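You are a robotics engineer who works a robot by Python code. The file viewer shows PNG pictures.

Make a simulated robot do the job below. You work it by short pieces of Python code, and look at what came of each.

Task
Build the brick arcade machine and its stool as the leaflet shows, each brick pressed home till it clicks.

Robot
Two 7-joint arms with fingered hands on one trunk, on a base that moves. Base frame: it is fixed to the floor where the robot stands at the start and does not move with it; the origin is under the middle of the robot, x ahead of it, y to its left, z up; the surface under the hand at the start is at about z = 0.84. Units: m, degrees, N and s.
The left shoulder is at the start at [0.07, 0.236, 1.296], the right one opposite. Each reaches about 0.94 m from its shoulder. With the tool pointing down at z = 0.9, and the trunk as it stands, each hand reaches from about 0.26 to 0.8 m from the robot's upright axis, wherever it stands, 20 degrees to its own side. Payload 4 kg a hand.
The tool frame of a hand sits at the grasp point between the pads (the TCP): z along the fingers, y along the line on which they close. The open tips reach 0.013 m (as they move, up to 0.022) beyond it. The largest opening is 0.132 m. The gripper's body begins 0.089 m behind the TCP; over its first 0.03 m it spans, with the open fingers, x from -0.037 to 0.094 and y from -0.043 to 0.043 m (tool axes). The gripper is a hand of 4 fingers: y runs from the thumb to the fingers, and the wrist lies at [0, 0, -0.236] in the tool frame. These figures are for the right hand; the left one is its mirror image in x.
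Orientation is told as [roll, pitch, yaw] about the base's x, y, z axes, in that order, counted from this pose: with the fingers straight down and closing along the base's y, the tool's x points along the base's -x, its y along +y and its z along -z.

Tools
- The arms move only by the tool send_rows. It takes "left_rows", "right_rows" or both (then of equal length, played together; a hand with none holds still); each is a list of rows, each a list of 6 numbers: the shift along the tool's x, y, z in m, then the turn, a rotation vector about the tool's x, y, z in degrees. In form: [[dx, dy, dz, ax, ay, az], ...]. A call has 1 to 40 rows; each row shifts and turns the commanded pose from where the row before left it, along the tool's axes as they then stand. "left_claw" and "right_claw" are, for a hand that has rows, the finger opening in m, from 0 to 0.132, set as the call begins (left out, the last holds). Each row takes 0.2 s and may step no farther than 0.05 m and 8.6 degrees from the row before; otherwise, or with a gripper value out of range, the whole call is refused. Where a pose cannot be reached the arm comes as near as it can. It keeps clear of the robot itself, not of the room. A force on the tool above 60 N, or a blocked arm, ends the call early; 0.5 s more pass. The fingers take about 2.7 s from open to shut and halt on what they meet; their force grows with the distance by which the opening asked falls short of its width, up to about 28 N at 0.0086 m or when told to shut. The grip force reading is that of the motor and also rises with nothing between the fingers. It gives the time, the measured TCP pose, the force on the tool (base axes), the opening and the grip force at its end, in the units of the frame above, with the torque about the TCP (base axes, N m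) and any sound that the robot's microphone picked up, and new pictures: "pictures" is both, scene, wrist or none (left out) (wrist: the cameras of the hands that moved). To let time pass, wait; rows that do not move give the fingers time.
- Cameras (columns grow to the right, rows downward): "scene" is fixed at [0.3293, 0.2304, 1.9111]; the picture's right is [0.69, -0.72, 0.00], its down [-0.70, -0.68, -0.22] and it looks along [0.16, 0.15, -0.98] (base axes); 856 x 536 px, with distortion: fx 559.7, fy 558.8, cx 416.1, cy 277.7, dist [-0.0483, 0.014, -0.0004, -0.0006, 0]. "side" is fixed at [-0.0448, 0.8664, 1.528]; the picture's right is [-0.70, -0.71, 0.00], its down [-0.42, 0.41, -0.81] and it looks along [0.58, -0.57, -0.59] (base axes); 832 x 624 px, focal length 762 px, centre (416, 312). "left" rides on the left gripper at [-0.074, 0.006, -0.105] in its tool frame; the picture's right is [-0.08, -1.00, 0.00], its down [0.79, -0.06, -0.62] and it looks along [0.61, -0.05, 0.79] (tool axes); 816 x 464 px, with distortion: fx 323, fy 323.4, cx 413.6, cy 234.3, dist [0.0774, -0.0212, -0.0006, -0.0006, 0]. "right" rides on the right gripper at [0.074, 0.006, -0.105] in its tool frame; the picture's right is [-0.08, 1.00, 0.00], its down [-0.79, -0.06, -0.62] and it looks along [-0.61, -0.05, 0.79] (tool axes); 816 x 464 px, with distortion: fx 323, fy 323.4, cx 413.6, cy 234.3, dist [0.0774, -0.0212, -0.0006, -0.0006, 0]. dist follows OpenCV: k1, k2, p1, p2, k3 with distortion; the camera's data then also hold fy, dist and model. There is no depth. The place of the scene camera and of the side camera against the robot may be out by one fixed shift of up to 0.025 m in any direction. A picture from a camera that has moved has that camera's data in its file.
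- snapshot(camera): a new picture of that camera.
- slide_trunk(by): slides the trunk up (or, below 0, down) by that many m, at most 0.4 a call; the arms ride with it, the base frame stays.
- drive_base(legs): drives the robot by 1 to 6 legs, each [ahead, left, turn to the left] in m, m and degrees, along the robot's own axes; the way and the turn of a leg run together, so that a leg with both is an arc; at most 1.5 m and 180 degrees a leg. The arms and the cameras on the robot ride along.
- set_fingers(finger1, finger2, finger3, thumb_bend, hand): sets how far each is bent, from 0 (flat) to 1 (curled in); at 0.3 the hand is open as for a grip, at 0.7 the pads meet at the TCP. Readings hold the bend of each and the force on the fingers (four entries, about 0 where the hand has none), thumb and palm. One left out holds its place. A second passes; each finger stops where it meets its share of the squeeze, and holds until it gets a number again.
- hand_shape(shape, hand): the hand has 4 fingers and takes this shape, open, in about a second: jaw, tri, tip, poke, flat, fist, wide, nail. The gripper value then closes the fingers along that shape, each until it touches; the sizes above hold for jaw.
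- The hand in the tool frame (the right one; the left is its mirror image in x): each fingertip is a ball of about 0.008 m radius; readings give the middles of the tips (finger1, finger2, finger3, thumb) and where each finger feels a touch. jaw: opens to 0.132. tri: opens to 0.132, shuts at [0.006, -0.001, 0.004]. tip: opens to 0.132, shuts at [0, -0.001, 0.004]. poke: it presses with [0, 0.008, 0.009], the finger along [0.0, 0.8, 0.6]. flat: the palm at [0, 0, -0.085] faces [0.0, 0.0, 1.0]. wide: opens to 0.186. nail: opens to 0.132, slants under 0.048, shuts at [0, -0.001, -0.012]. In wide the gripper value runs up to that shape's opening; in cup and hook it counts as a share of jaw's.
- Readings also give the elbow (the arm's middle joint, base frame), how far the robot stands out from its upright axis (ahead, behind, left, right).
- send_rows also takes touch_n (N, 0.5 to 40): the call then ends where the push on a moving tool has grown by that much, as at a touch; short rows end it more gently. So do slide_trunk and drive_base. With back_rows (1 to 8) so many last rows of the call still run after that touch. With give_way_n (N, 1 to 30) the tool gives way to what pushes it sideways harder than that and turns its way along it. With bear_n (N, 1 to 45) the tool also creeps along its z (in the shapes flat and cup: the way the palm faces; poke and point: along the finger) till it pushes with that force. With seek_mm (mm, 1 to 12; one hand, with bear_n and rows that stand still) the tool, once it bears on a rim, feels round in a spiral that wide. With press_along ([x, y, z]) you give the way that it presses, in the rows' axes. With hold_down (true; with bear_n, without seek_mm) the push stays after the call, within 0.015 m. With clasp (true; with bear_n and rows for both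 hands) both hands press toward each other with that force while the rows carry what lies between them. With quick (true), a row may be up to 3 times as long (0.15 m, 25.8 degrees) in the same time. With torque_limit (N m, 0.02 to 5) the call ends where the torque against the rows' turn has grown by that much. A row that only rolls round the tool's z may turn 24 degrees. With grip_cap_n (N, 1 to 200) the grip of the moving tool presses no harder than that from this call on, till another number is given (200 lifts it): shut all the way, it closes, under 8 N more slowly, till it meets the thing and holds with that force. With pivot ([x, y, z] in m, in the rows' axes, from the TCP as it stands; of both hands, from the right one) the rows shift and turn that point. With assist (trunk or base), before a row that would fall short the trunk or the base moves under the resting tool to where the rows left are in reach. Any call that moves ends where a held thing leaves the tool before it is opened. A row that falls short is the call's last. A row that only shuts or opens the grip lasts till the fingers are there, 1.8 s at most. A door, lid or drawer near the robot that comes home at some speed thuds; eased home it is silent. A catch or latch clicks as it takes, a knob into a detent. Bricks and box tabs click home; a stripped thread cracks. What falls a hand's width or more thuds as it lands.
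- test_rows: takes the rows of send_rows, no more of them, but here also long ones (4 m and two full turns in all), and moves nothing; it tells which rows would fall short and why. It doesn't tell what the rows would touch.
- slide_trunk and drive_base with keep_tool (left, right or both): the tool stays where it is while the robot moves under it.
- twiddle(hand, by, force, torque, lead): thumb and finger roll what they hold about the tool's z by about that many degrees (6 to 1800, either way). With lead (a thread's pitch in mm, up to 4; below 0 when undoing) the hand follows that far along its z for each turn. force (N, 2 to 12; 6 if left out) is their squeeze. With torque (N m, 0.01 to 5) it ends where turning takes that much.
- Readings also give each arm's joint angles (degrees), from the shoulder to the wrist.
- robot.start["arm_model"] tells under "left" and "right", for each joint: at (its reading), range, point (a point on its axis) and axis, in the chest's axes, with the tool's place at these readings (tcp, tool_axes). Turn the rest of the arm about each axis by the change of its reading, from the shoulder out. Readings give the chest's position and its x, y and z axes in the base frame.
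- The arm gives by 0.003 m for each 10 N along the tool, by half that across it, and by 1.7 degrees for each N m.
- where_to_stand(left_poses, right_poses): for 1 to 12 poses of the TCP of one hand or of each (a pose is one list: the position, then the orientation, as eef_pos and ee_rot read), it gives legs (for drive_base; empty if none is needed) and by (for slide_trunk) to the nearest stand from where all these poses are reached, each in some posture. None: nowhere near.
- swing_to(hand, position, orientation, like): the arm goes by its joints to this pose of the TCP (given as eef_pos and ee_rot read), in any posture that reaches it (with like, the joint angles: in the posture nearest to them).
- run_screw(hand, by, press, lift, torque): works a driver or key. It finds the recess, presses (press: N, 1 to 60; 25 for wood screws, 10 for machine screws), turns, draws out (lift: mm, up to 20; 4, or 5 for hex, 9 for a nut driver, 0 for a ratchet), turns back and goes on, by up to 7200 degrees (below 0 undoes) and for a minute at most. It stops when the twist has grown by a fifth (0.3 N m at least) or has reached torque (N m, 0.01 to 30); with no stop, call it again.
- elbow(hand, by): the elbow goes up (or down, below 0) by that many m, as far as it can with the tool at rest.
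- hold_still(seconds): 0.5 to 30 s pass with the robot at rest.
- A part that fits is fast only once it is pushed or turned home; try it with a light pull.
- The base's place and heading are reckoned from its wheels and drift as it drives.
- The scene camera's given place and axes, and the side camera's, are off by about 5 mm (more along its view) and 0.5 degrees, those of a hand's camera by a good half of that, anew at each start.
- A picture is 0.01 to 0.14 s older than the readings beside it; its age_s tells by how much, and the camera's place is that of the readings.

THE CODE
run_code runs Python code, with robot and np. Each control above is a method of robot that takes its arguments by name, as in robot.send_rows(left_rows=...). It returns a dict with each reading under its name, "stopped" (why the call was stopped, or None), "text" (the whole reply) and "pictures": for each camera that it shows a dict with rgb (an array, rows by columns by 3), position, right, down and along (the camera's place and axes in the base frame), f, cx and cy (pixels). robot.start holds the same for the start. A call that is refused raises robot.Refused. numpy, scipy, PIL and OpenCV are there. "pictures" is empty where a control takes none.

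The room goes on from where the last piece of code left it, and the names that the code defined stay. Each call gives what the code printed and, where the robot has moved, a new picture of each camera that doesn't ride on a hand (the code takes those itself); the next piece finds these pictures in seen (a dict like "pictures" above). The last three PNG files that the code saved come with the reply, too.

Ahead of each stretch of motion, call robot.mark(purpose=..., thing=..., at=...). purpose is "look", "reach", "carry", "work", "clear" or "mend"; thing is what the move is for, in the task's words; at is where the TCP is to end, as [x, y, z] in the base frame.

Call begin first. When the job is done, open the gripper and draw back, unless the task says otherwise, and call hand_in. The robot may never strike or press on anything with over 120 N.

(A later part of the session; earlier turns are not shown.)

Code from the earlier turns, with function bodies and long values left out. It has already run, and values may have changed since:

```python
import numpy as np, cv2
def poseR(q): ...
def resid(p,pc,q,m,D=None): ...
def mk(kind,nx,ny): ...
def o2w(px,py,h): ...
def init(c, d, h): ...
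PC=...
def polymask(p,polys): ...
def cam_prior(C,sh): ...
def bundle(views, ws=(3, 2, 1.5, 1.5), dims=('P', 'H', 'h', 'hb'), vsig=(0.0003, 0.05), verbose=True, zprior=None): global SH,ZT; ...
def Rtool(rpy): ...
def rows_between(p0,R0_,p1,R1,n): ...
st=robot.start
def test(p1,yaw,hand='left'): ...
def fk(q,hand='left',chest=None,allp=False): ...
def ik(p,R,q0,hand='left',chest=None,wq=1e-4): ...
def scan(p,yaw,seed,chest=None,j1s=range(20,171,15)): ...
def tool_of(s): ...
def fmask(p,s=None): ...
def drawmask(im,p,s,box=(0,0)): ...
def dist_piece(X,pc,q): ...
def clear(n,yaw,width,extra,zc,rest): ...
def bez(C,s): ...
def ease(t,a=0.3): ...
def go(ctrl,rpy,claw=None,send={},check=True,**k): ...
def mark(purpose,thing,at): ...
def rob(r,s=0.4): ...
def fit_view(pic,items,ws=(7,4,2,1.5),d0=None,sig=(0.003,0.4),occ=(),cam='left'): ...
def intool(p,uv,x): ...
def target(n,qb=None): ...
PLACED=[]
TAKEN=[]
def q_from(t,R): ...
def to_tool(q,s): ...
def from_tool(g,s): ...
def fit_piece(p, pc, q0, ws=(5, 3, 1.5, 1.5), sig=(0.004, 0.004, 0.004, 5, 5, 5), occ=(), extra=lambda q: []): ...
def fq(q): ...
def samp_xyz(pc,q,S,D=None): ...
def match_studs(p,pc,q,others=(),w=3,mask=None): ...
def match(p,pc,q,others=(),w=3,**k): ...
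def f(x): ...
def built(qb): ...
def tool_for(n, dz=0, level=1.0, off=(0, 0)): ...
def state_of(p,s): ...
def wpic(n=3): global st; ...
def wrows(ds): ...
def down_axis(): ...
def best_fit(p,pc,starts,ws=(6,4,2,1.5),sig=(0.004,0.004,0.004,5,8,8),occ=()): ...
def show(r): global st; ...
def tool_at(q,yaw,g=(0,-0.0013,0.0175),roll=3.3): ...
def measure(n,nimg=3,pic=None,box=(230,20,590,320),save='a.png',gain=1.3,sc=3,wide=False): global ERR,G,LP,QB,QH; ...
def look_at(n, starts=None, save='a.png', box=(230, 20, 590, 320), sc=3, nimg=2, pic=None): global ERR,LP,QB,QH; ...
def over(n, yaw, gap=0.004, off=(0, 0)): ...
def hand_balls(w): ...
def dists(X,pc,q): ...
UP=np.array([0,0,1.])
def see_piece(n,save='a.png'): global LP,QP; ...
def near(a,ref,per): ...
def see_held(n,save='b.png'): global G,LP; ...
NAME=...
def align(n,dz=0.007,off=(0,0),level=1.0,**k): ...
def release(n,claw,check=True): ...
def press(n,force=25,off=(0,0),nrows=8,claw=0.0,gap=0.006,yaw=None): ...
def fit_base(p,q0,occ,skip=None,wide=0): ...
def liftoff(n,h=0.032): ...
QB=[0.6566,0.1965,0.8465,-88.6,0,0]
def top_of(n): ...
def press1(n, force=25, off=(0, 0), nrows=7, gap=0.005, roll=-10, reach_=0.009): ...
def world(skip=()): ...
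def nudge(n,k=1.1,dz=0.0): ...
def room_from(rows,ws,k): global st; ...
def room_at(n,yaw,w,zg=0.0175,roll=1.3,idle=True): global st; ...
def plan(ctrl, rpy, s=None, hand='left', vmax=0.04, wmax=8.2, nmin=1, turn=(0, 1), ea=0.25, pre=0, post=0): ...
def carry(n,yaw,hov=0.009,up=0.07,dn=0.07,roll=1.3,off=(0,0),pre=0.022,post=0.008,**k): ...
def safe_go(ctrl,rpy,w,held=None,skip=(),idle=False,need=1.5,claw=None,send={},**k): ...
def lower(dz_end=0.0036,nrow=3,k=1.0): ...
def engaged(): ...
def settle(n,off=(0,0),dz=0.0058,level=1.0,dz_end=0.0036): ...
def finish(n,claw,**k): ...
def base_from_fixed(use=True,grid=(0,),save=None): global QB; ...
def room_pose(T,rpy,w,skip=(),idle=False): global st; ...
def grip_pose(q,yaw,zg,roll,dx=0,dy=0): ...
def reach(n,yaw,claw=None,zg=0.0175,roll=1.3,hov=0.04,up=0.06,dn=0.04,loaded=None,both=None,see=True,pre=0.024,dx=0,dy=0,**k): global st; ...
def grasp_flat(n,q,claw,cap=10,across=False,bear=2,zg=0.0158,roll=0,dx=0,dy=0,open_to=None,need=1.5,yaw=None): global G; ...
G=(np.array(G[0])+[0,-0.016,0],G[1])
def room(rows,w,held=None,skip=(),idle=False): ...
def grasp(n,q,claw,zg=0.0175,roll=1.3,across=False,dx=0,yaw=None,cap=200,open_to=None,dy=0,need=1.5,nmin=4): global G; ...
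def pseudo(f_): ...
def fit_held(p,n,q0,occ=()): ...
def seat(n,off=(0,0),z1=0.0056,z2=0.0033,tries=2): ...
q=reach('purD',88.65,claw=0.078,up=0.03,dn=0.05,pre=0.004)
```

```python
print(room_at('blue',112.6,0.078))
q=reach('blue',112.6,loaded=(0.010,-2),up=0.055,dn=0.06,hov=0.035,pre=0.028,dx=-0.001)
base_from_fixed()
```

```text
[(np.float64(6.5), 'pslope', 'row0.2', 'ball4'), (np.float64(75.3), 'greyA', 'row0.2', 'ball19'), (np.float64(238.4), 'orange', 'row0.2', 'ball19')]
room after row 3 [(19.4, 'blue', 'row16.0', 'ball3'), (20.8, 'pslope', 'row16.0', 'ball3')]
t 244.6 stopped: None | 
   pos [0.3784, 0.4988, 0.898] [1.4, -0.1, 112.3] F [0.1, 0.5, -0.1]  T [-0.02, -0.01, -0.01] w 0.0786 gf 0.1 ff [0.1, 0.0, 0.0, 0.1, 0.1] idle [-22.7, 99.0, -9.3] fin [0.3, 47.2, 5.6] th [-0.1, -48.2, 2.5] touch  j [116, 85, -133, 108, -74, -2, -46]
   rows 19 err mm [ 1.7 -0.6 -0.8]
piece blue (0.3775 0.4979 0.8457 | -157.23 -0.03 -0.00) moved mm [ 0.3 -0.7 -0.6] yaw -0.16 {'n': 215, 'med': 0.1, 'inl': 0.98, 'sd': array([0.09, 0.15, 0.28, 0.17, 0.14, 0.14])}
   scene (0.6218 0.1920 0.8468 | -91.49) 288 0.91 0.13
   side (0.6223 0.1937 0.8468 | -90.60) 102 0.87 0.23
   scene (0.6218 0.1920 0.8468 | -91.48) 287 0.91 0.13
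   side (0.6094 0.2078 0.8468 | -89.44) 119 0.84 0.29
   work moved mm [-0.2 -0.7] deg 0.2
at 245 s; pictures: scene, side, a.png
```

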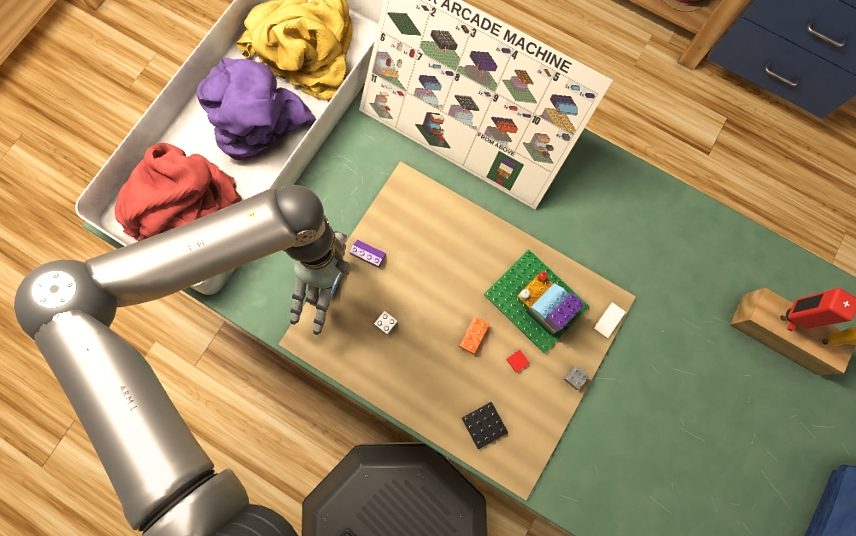

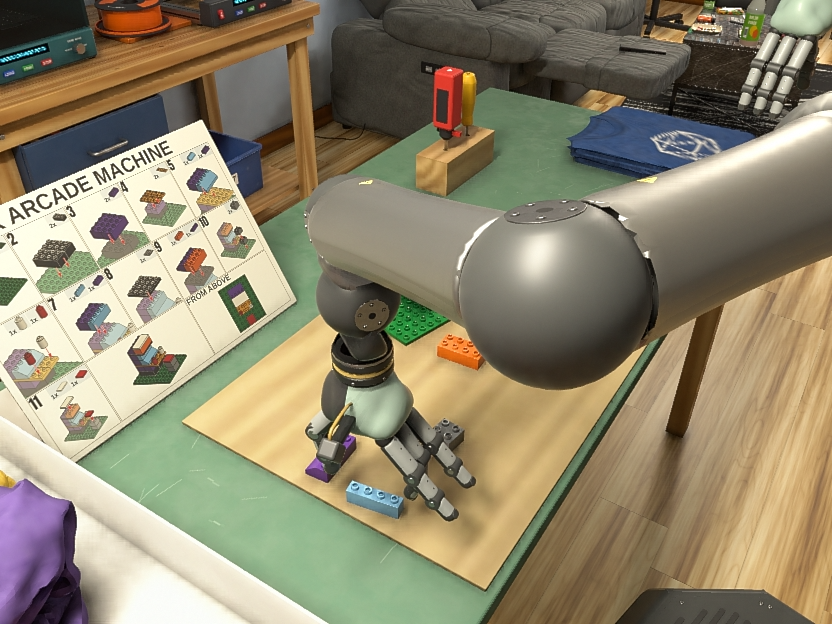

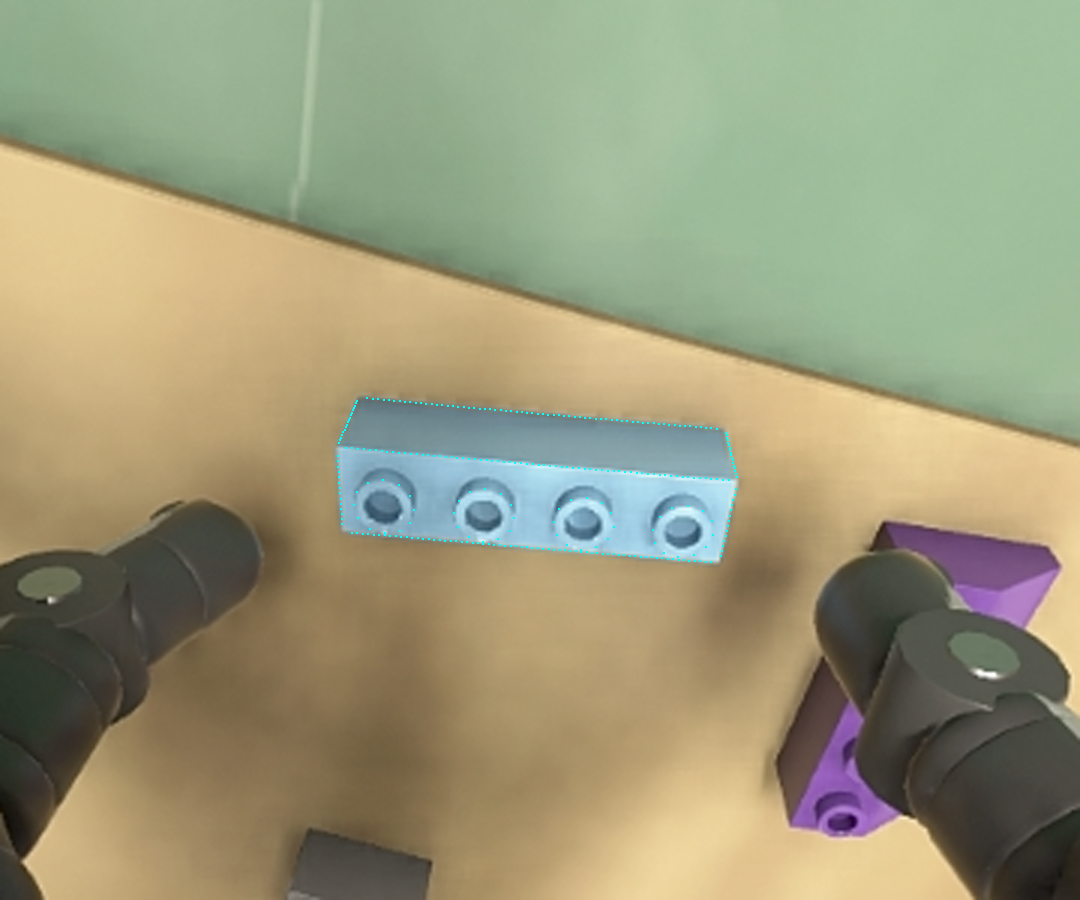

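```python
grasp('blue',q,0.042,dx=-0.001)
assert abs(st['left_gripper_width']-0.0563)<0.003 and abs(G[0][0])<0.004
carry('blue',88.5,up=0.11,dn=0.07,off=(0,0.005),pre=0.028)
```

```text
room [(6.1, 'pslope', 'row4.0', 'ball4'), (82.5, 'greyA', 'row4.0', 'ball10')]
t 245.8 stopped: None | 
   pos [0.3795, 0.4979, 0.8636] [1.3, 0.4, 112.9] F [-0.2, 0.5, 0.5]  T [-0.02, 0.01, 0.0] w 0.0786 gf 0.1 ff [0.0, 0.1, 0.0, 0.0, 0.1] idle [-22.7, 99.0, -9.3] fin [0.3, 47.2, 5.6] th [-0.1, -48.2, 2.5] touch  j [111, 83, -134, 106, -67, -3, -46]
   rows 4 err mm [ 2.5 -0.8  0.4]
t 247.3 stopped: None | 
   pos [0.3793, 0.4978, 0.8635] [1.2, 0.4, 112.8] F [0.6, -0.3, -0.4] [0.06, 0.07, 0.1] T [0.04, 0.01, -0.03] w 0.0562 gf 28.3 ff [0.0, 28.8, 0.0, 0.0, 28.9] idle [-22.7, 87.2, 0.3] fin [0.2, 35.7, 5.6] th [0.5, -37.5, 3.0] touch [None, [-0.6, 32.1, 5.8], None, [0.3, -31.7, 3.5]] j [111, 84, -134, 106, -67, -3, -46]
held (0.3788 0.4994 0.8482 | -157.61 -0.37 0.77) {'n': 186, 'med': 0.1, 'inl': 0.95, 'sd': array([0.24, 0.22, 0.39, 0.41, 0.37, 0.54])} in tool [-0.9 -0.5 15.5]
room [(4.4, 'bslope', 'row18.0', 'ball22'), (5.2, 'purD', 'row17.0', 'ball3')]
t 252.0 stopped: None | 
   pos [0.6221, 0.1716, 0.941] [1.1, -0.1, 88.9] F [0.2, -0.3, 0.3]  T [-0.01, 0.01, 0.02] w 0.0558 gf 28.0 ff [0.0, 28.6, 0.0, 0.0, 28.7] idle [-22.7, 87.2, 0.3] fin [0.2, 35.7, 5.6] th [0.5, -37.5, 3.0] touch [None, [-0.9, 31.0, 5.7], None, [0.3, -31.9, 2.6]] j [101, 21, -119, 74, -69, 17, -38]
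   rows 18 err mm [ 0.1 -0.5 -1.1]
base (0.6221 0.1921 0.8468 | -91.62 0.00 0.04) n1145 med0.14 inl0.99 | held n184 med0.18 inl0.89 sd [0.14, 0.23, 0.34, 0.4, 0.37, 0.52]
>> held-target mm [-1.08  6.55 11.03] yaw -1.64 tilt [1.9  2.75] | in tool mm [-3.1  0.5 13.2]
at 252 s; pictures: scene, side, b.png, a.png
```

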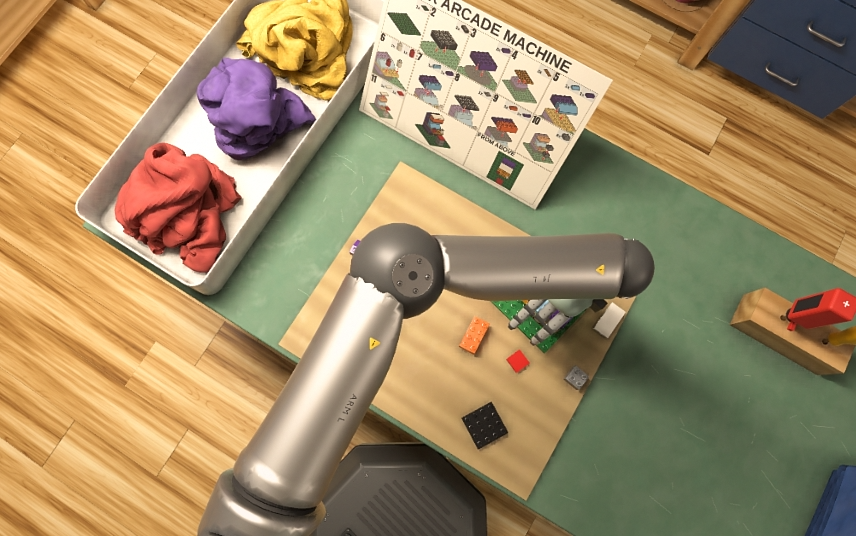

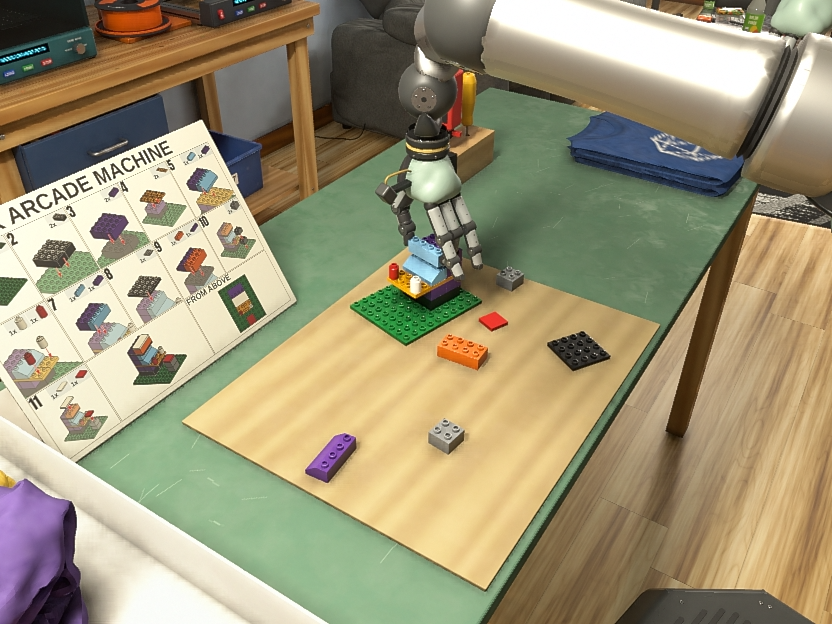

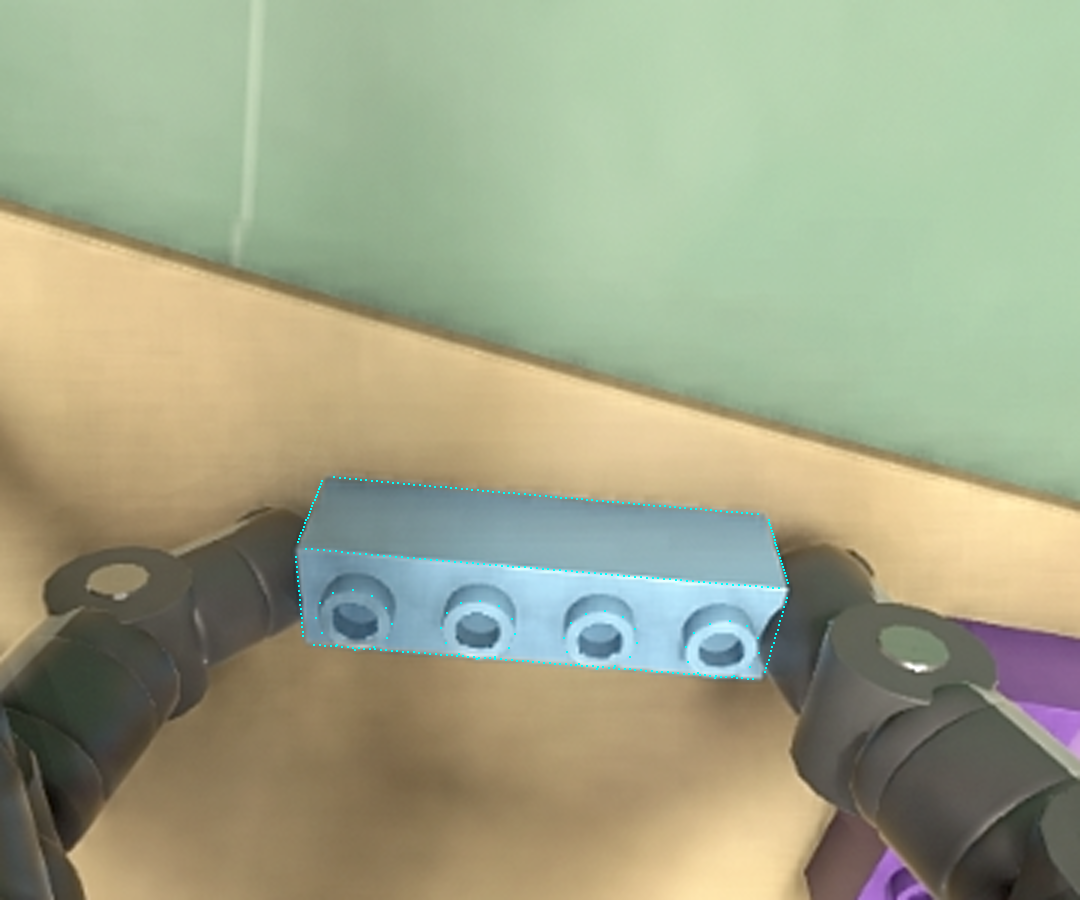

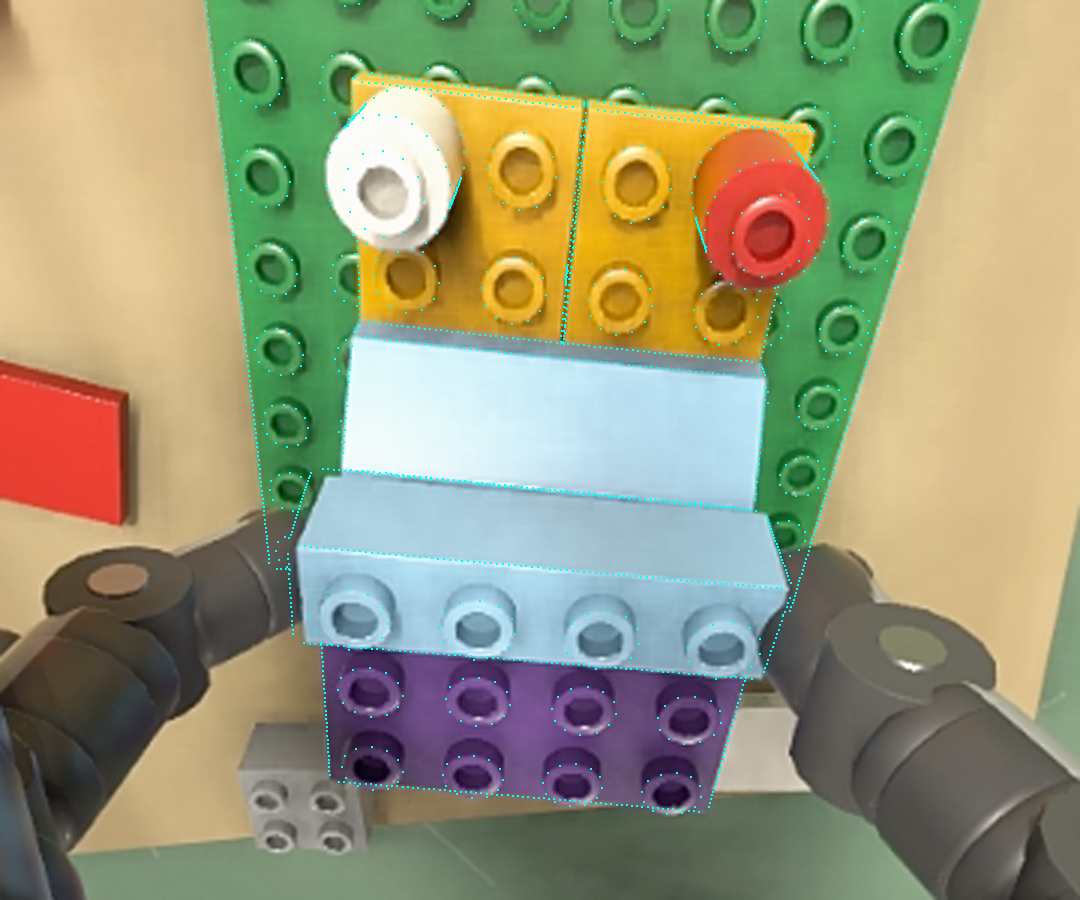

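```python
Rg=Rtool([1.2,0.4,112.8]).T@poseR([0,0,0,-157.61,-0.37,0.77]); G=(np.array([-0.0009,-0.0005,0.0155]),Rg)
_fit_held1=fit_held; TIGHT=[False]
def fit_held(p,n,q0,occ=()):
    if not TIGHT[0]: return _fit_held1(p,n,q0,occ)
    q_,i,m=best_fit(p,PC[n],[np.array(q0,float)],ws=(1.5,1.2),sig=(0.0007,0.0007,0.0007,0.8,1.2,0.8),occ=occ)
    return q_,i
TIGHT[0]=True; measure('blue')
```

```text
base (0.6221 0.1921 0.8469 | -91.62 0.03 0.04) n1186 med0.16 inl0.99 | held n183 med0.12 inl0.97 sd [0.11, 0.19, 0.28, 0.29, 0.36, 0.38]
>> held-target mm [-0.06  4.07  8.56] yaw 0.24 tilt [-0.31  0.39] | in tool mm [-0.6 -0.6 15.6]
at 252 s; pictures: a.png
```

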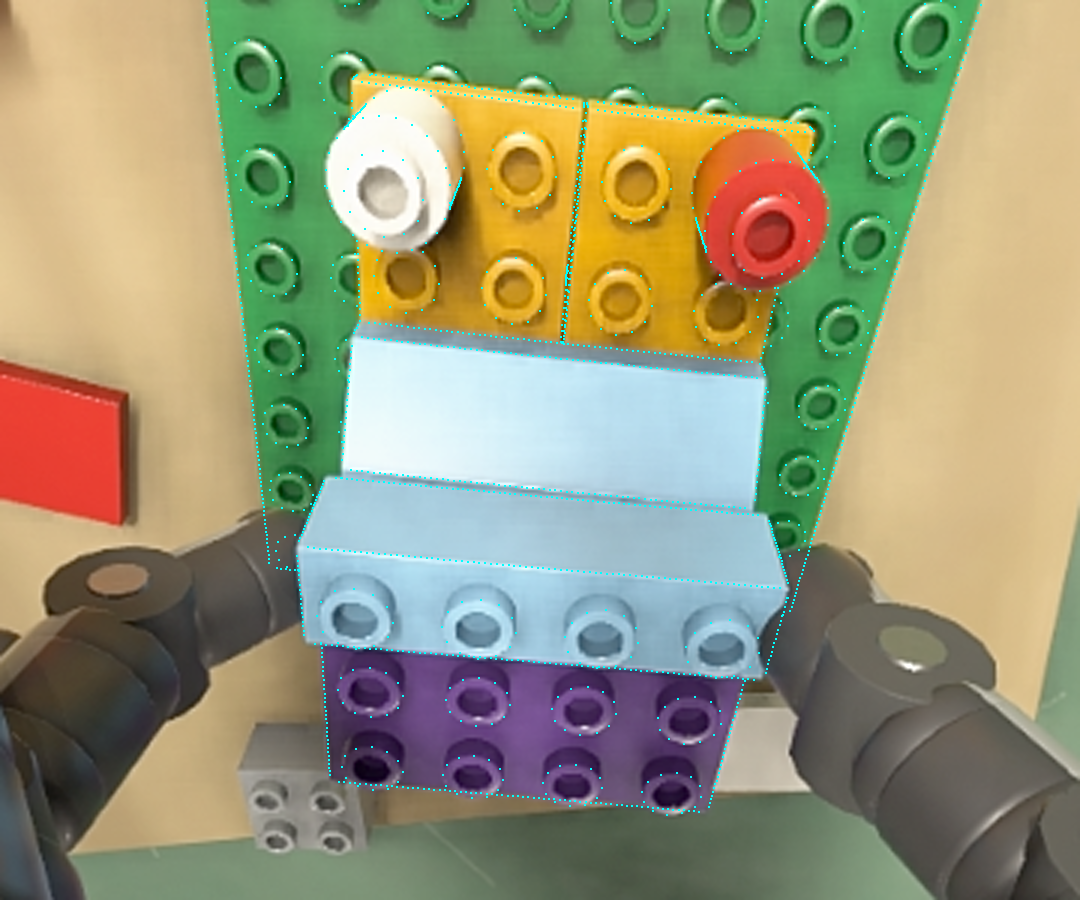

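```python
seat('blue',off=(0,0.0003))
```

```text
t 252.9 stopped: None | 
   pos [0.6209, 0.1687, 0.938] [1.1, -0.1, 88.9] F [0.6, -0.2, 0.1]  T [0.01, 0.0, 0.01] w 0.0558 gf 28.3 ff [0.0, 28.6, 0.0, 0.1, 28.7] idle [-22.7, 87.2, 0.3] fin [0.2, 35.7, 5.6] th [0.5, -37.5, 3.0] touch [None, [0.5, 31.9, 5.2], None, [-0.2, -32.2, 3.0]] j [101, 20, -119, 73, -69, 17, -38]
base (0.6220 0.1929 0.8480 | -91.63 0.02 -0.05) n1179 med0.16 inl0.97 | held n185 med0.16 inl0.96 sd [0.12, 0.19, 0.28, 0.29, 0.35, 0.38]
>> held-target mm [-0.27  1.05  5.61] yaw 0.35 tilt [-0.1   0.33] | in tool mm [-0.7 -0.6 15.6]
t 253.9 stopped: None | 
   pos [0.6214, 0.1669, 0.9368] [1.1, -0.1, 88.9] F [0.3, 0.0, -0.3]  T [0.03, 0.01, -0.02] w 0.0558 gf 27.6 ff [0.1, 28.6, 0.1, 0.0, 29.2] idle [-22.7, 87.2, 0.3] fin [0.2, 35.7, 5.6] th [0.5, -37.5, 3.0] touch [None, [0.1, 31.8, 5.2], None, [-0.4, -31.5, 2.3]] j [100, 20, -119, 73, -69, 17, -37]
base (0.6218 0.1923 0.8479 | -91.33 0.03 -0.03) n1162 med0.17 inl0.96 | held n183 med0.14 inl0.97 sd [0.11, 0.19, 0.28, 0.29, 0.35, 0.38]
>> held-target mm [-0.01  0.13  4.13] yaw 0.03 tilt [0.16 0.26] | in tool mm [-0.8 -0.7 15.6]
engaged True
at 254 s; pictures: scene, side, a.png
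```

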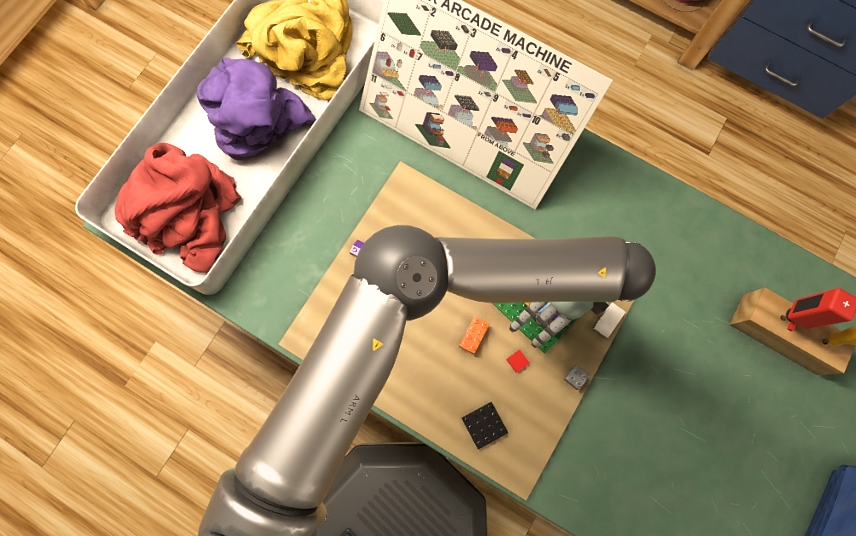

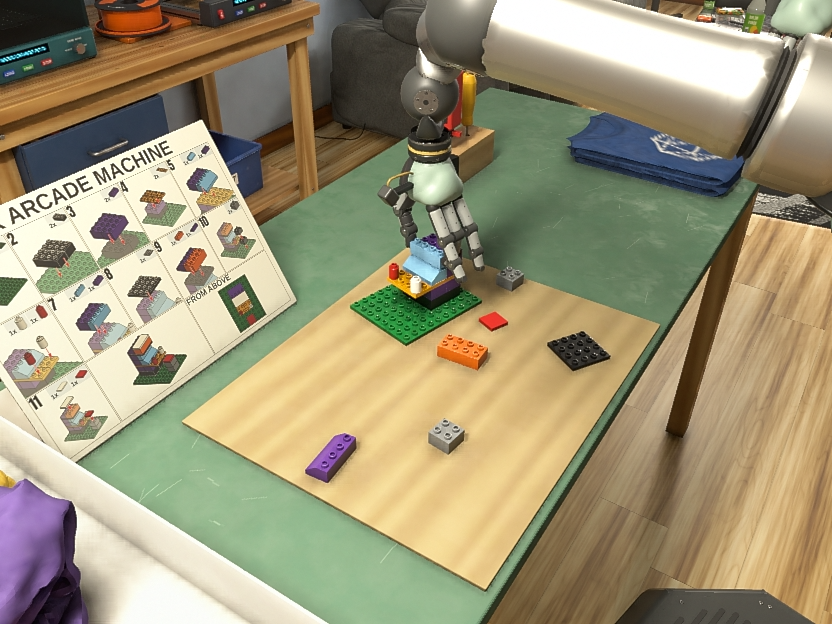

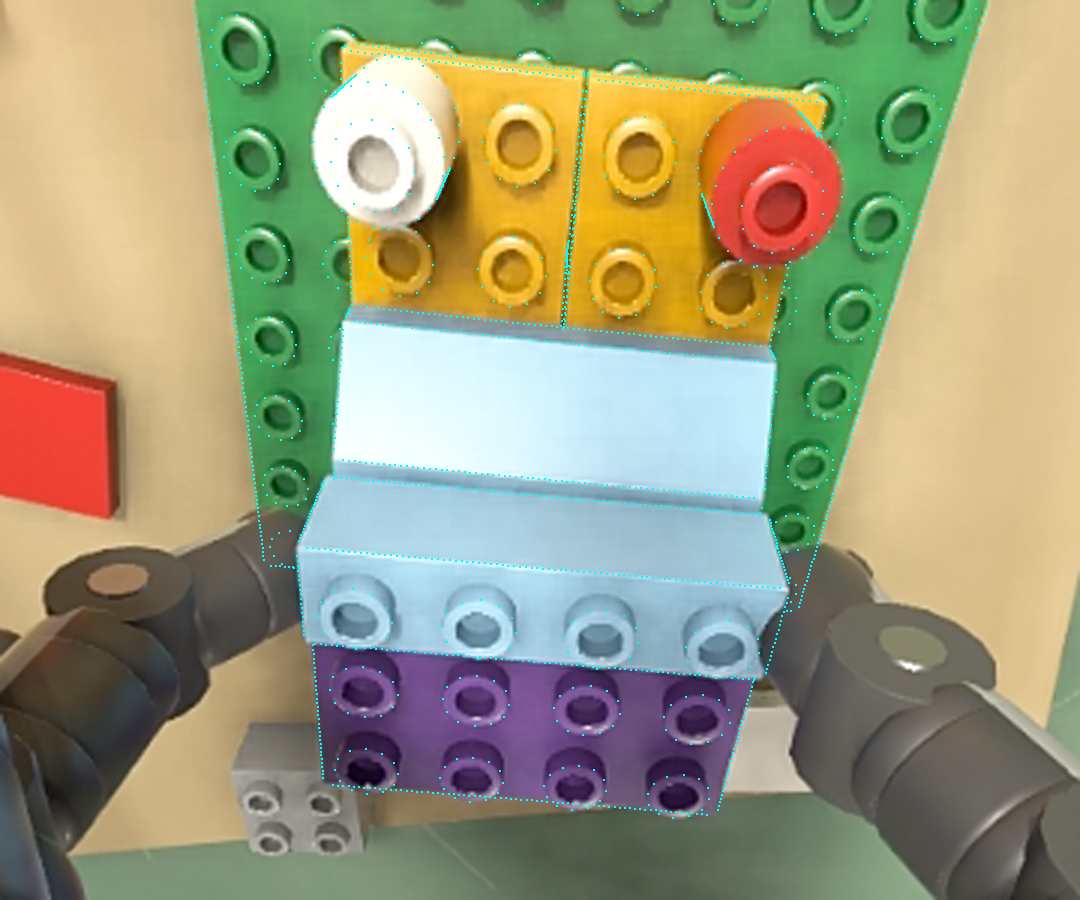

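```python
mark('work',NAME['blue'],np.array(st['left_eef_pos'])-UP*0.004)
r=show(robot.send_rows(left_rows=[[0]*6]*6,bear_n=15,press_along=down_axis()))
G0=G; measure('blue')
```

```text
t 255.4 stopped: None | heard: click
   pos [0.6227, 0.1671, 0.9322] [0.8, -0.1, 88.9] F [-1.8, 0.7, 14.7] [-0.72, 0.53, 9.77] T [0.0, 0.08, -0.04] w 0.0566 gf 27.9 ff [0.0, 30.7, 0.1, 0.0, 29.5] idle [-22.7, 87.2, 0.3] fin [0.2, 37.2, 4.4] th [0.1, -37.2, 3.0] touch [None, [0.1, 31.9, 5.1], None, [0.0, -30.8, 3.4]] j [100, 20, -119, 72, -69, 17, -38]
base (0.6227 0.1921 0.8464 | -91.36 -0.01 0.01) n1204 med0.17 inl0.93 | held n190 med0.17 inl0.96 sd [0.1, 0.17, 0.25, 0.29, 0.34, 0.37]
>> held-target mm [ 0.05  0.1  -0.15] yaw -0.04 tilt [0.53 0.02] | in tool mm [-0.7  0.1 14.8]
at 255 s; pictures: scene, side, a.png
```

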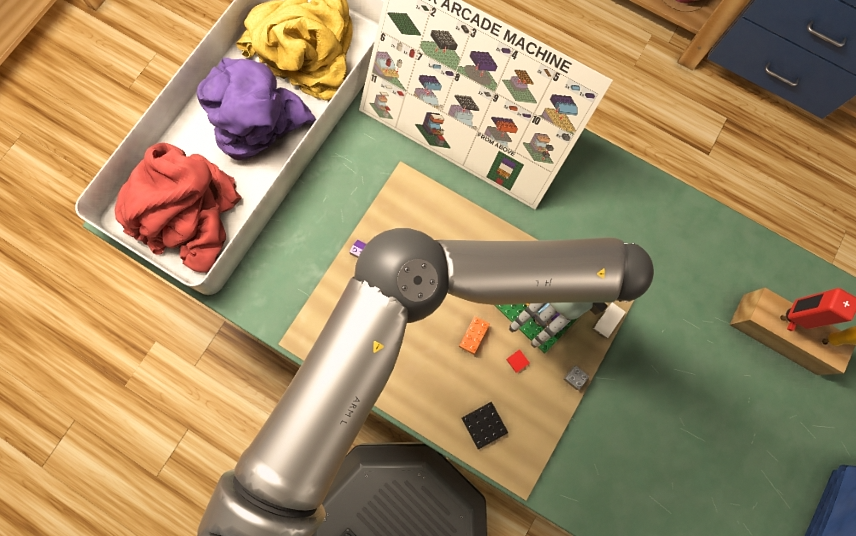

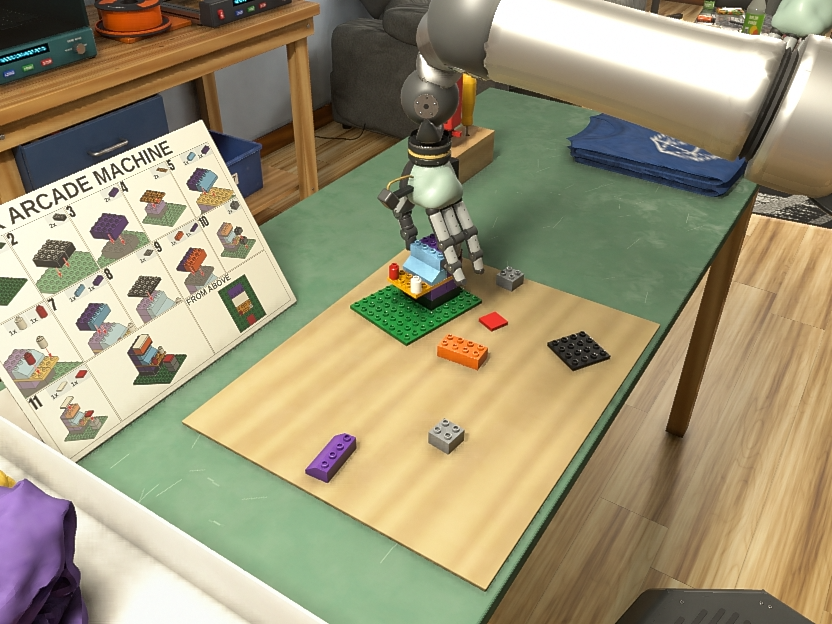

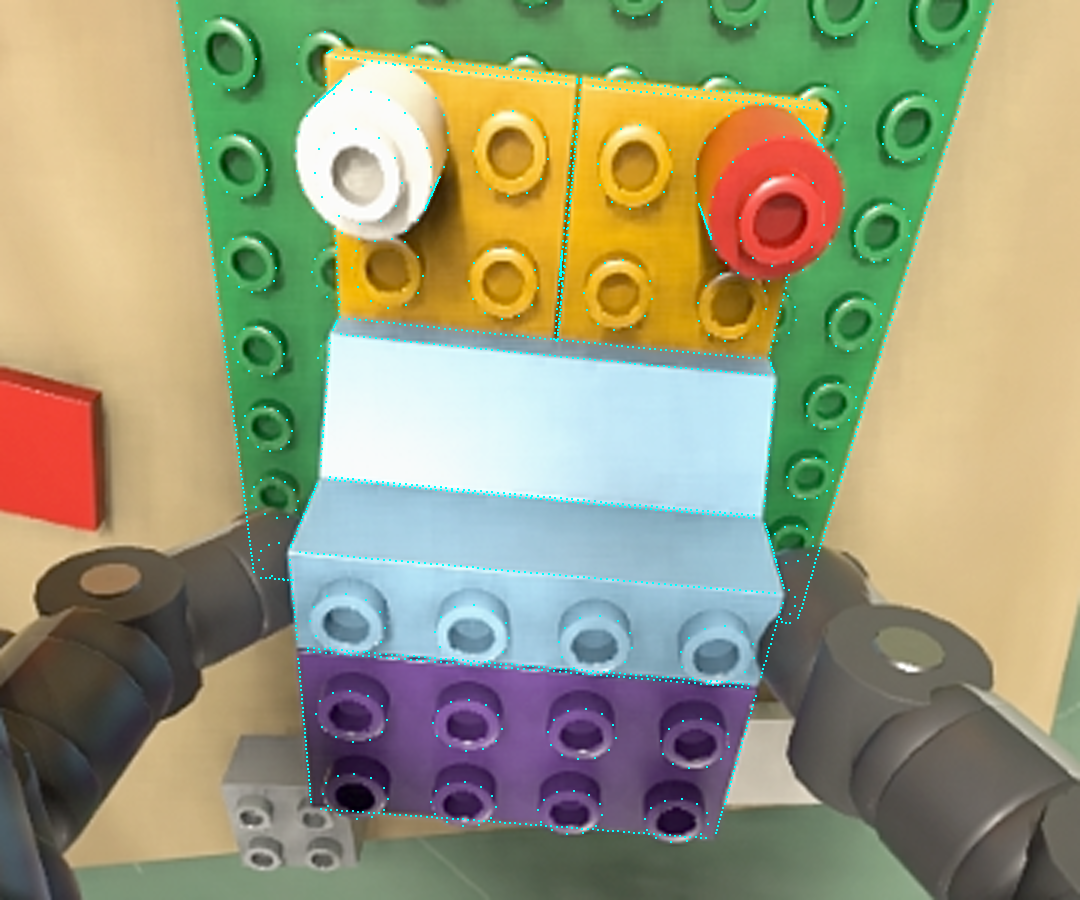

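```python
PLACED.append('blue'); TIGHT[0]=False; mark('clear',NAME['blue'],np.array(st['left_eef_pos'])+UP*0.03)
show(robot.send_rows(left_rows=wrows([[0,0,0.004],[0,0,0.0005],[0,0,0.0005]]),left_claw=0.078))
print(room_at('bplate',71.3,0.078,zg=0.0135,roll=0))
q=reach('bplate',71.3,zg=0.0135,roll=0,up=0.06,dn=0.05,pre=0.026)
base_from_fixed()
```

```text
t 256.4 stopped: None | 
   pos [0.6211, 0.167, 0.9288] [1.1, -0.2, 89.0] F [0.1, 0.2, 0.4]  T [0.0, 0.01, 0.01] w 0.068 gf 0.0 ff [0.0, 0.0, 0.0, 0.0, 0.0] idle [-23.1, 88.3, -1.7] fin [0.4, 43.1, 5.5] th [-0.3, -42.8, 3.0] touch  j [100, 20, -119, 73, -69, 17, -38]
[(np.float64(65.8), 'rtile', 'row0.2', 'ball4'), (np.float64(100.1), 'orange', 'row0.2', 'ball12'), (np.float64(107.3), 'greyB', 'row0.2', 'ball5')]
room after row 3 [(11.0, 'purD', 'row1.5', 'ball3'), (12.6, 'blue', 'row0.2', 'ball3')]
t 259.2 stopped: None | 
   pos [0.381, 0.1066, 0.9013] [0.1, -0.2, 71.3] F [-0.7, 0.9, -0.3]  T [0.04, -0.01, -0.02] w 0.0773 gf 0.0 ff [0.0, 0.0, 0.0, 0.0, 0.0] idle [-22.9, 97.2, -7.9] fin [-0.3, 46.4, 5.5] th [0.2, -49.7, 2.5] touch  j [97, 27, -115, 125, -68, -7, -14]
   rows 11 err mm [ 1.1 -0.1  1.5]
piece bplate (0.3813 0.1065 0.8468 | -108.57 0.03 0.06) moved mm [ 0.9 -0.1  0.5] yaw 0.12 {'n': 480, 'med': 0.1, 'inl': 0.94, 'sd': array([0.05, 0.1 , 0.18, 0.1 , 0.13, 0.13])}
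   scene (0.6216 0.1917 0.8468 | -91.13) 284 0.94 0.14
   side (0.6213 0.1919 0.8468 | -91.21) 342 0.94 0.13
   work moved mm [-1.4 -0.2] deg 0.2
at 259 s; pictures: scene, side, a.png
```

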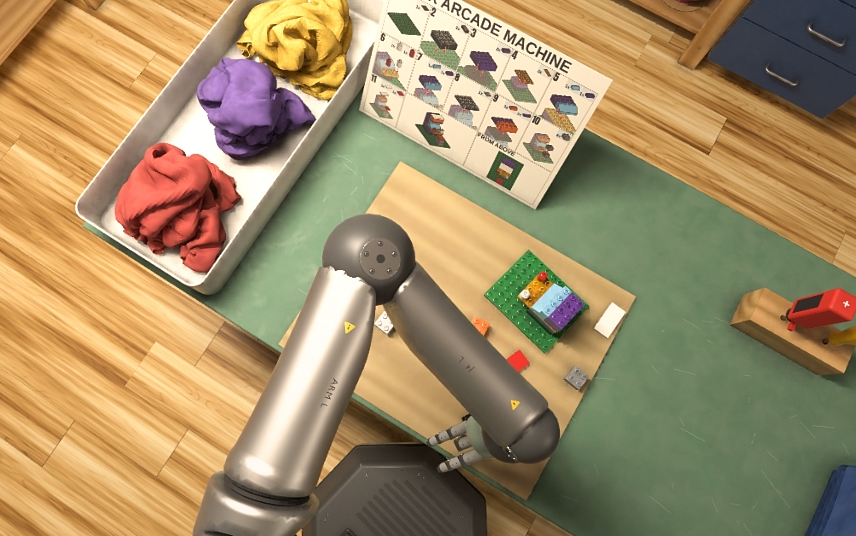

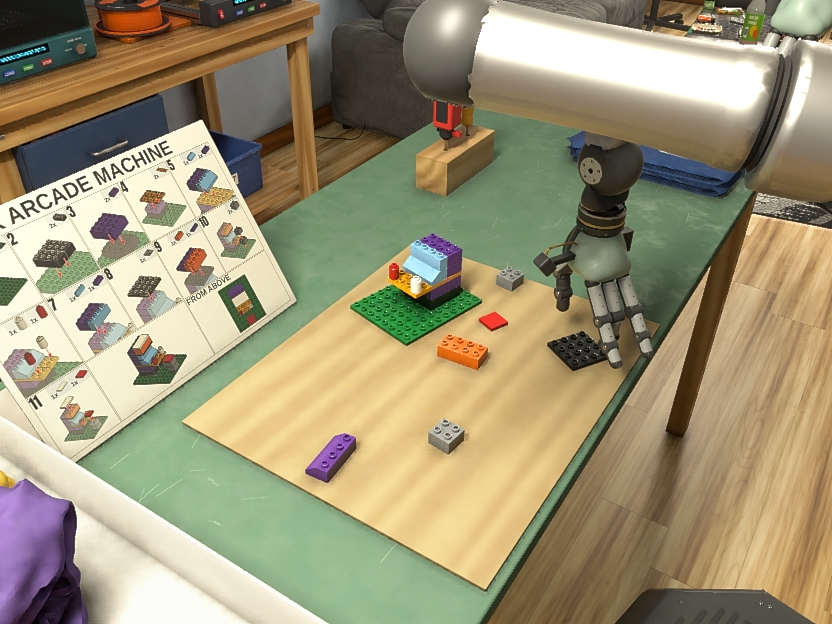

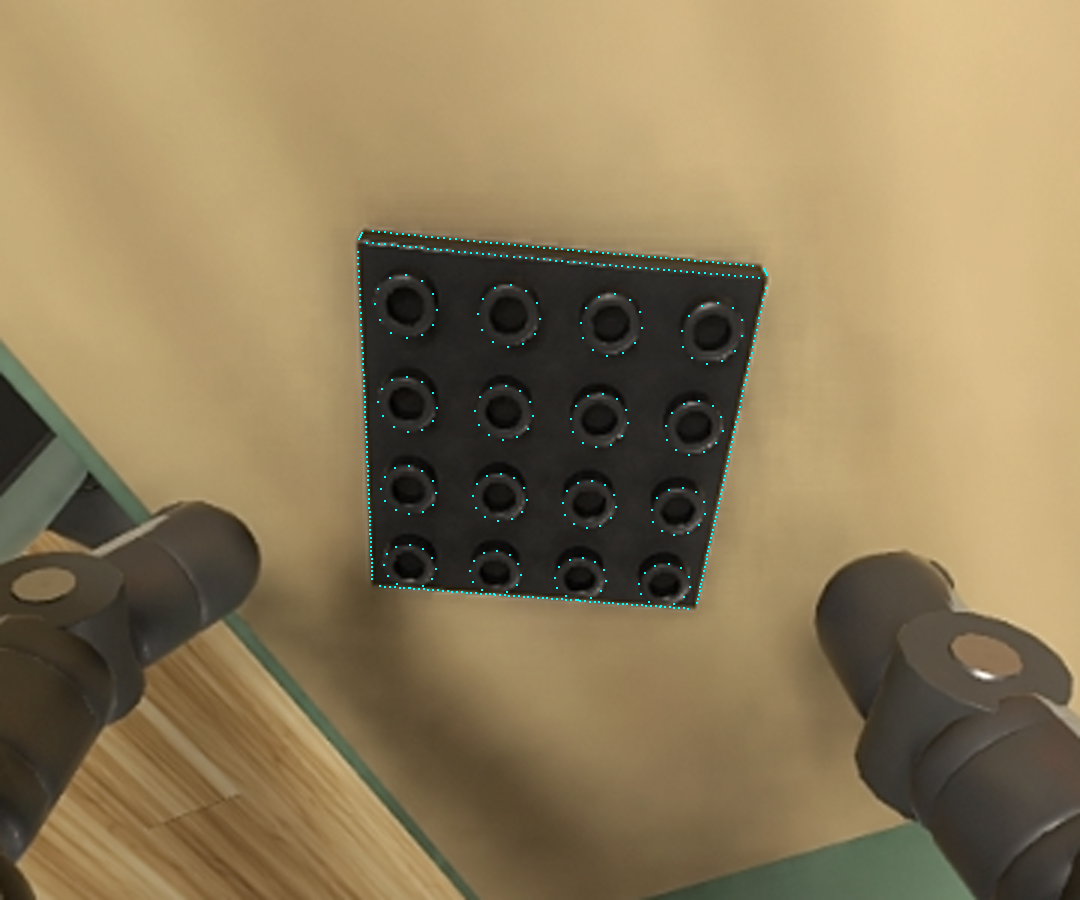

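```python
def grasp_low(n,q,claw,cap=18,yaw=None,roll=1.2,zg=0.0133,zc=0.0128,across=False,open_to=None,nclose=8,dx=0,dy=0,need=1.5):
    global G
    y0=st['left_ee_rot'][2]; y0+=360*(y0<-60)
    if yaw is None: yaw=near(q[3]+(0 if across else 90),y0,90 if PC[n]['nx']==PC[n]['ny'] else 180)
    T,rpy=grip_pose(q,yaw,zg,roll,dx,dy); p0=np.array(st['left_eef_pos'])
    safe_go([[T[0],T[1],(p0[2]+T[2])/2],T],rpy,open_to or st['left_gripper_width'],skip=(n,),vmax=0.012,nmin=5,claw=open_to,need=need)
    G=to_tool(q,st); see_held(n,None)
    dz=0 if st['left_ft_force'][2]>2 else float(np.clip(G[0][2]-zc,0,0.003))
    show(robot.send_rows(left_rows=wrows([[0,0,-dz]]+[[0,0,0]]*(nclose-1)),left_claw=float(claw),grip_cap_n=cap)); TAKEN.append(n)
    see_held(n)
def lift_slow(n):
    t=target(n,QB); mark('carry',NAME[n],np.array(t[:3])+UP*0.019)
    show(robot.send_rows(left_rows=wrows([[0,0,0.001],[0,0,0.002],[0,0,0.003],[0,0,0.005],[0,0,0.006]]))); see_held(n)
grasp_low('bplate',q,0.028,dy=-0.001)
```

```text
room [(65.1, 'rtile', 'row5.0', 'ball4'), (99.4, 'orange', 'row5.0', 'ball12')]
t 260.7 stopped: None | 
   pos [0.3791, 0.1054, 0.8599] [0.8, -0.1, 71.2] F [-0.2, 0.9, 0.1]  T [0.01, 0.0, 0.01] w 0.0773 gf 0.0 ff [0.0, 0.1, 0.1, 0.0, 0.1] idle [-23.1, 96.3, -8.3] fin [-0.3, 46.4, 5.5] th [0.2, -49.7, 2.5] touch  j [92, 25, -118, 120, -66, -11, -17]
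   rows 5 err mm [-1.  -1.5 -0.2]
held (0.3822 0.1068 0.8479 | -108.58 0.07 0.08) {'n': 515, 'med': 0.14, 'inl': 0.92, 'sd': array([0.04, 0.08, 0.11, 0.09, 0.17, 0.21])} in tool [-1.6 -1.3 13.9]
t 262.7 stopped: None | 
   pos [0.3794, 0.1058, 0.8604] [0.7, -0.1, 71.3] F [0.0, -0.2, 4.3] [0.23, -0.06, 3.54] T [0.0, -0.02, 0.0] w 0.0563 gf 5.3 ff [0.0, 4.5, 0.0, 0.0, 5.0] idle [-22.7, 94.8, -5.2] fin [0.0, 34.0, 5.1] th [0.3, -40.0, 3.9] touch [None, [0.3, 30.1, 8.7], None, [0.2, -34.0, 7.8]] j [92, 26, -117, 120, -66, -11, -17]
held (0.3835 0.1063 0.8479 | -108.53 0.06 0.03) {'n': 481, 'med': 0.15, 'inl': 0.92, 'sd': array([0.04, 0.09, 0.13, 0.1 , 0.18, 0.22])} in tool [-1.  -2.6 14.4]
at 263 s; pictures: scene, side, b.png
```

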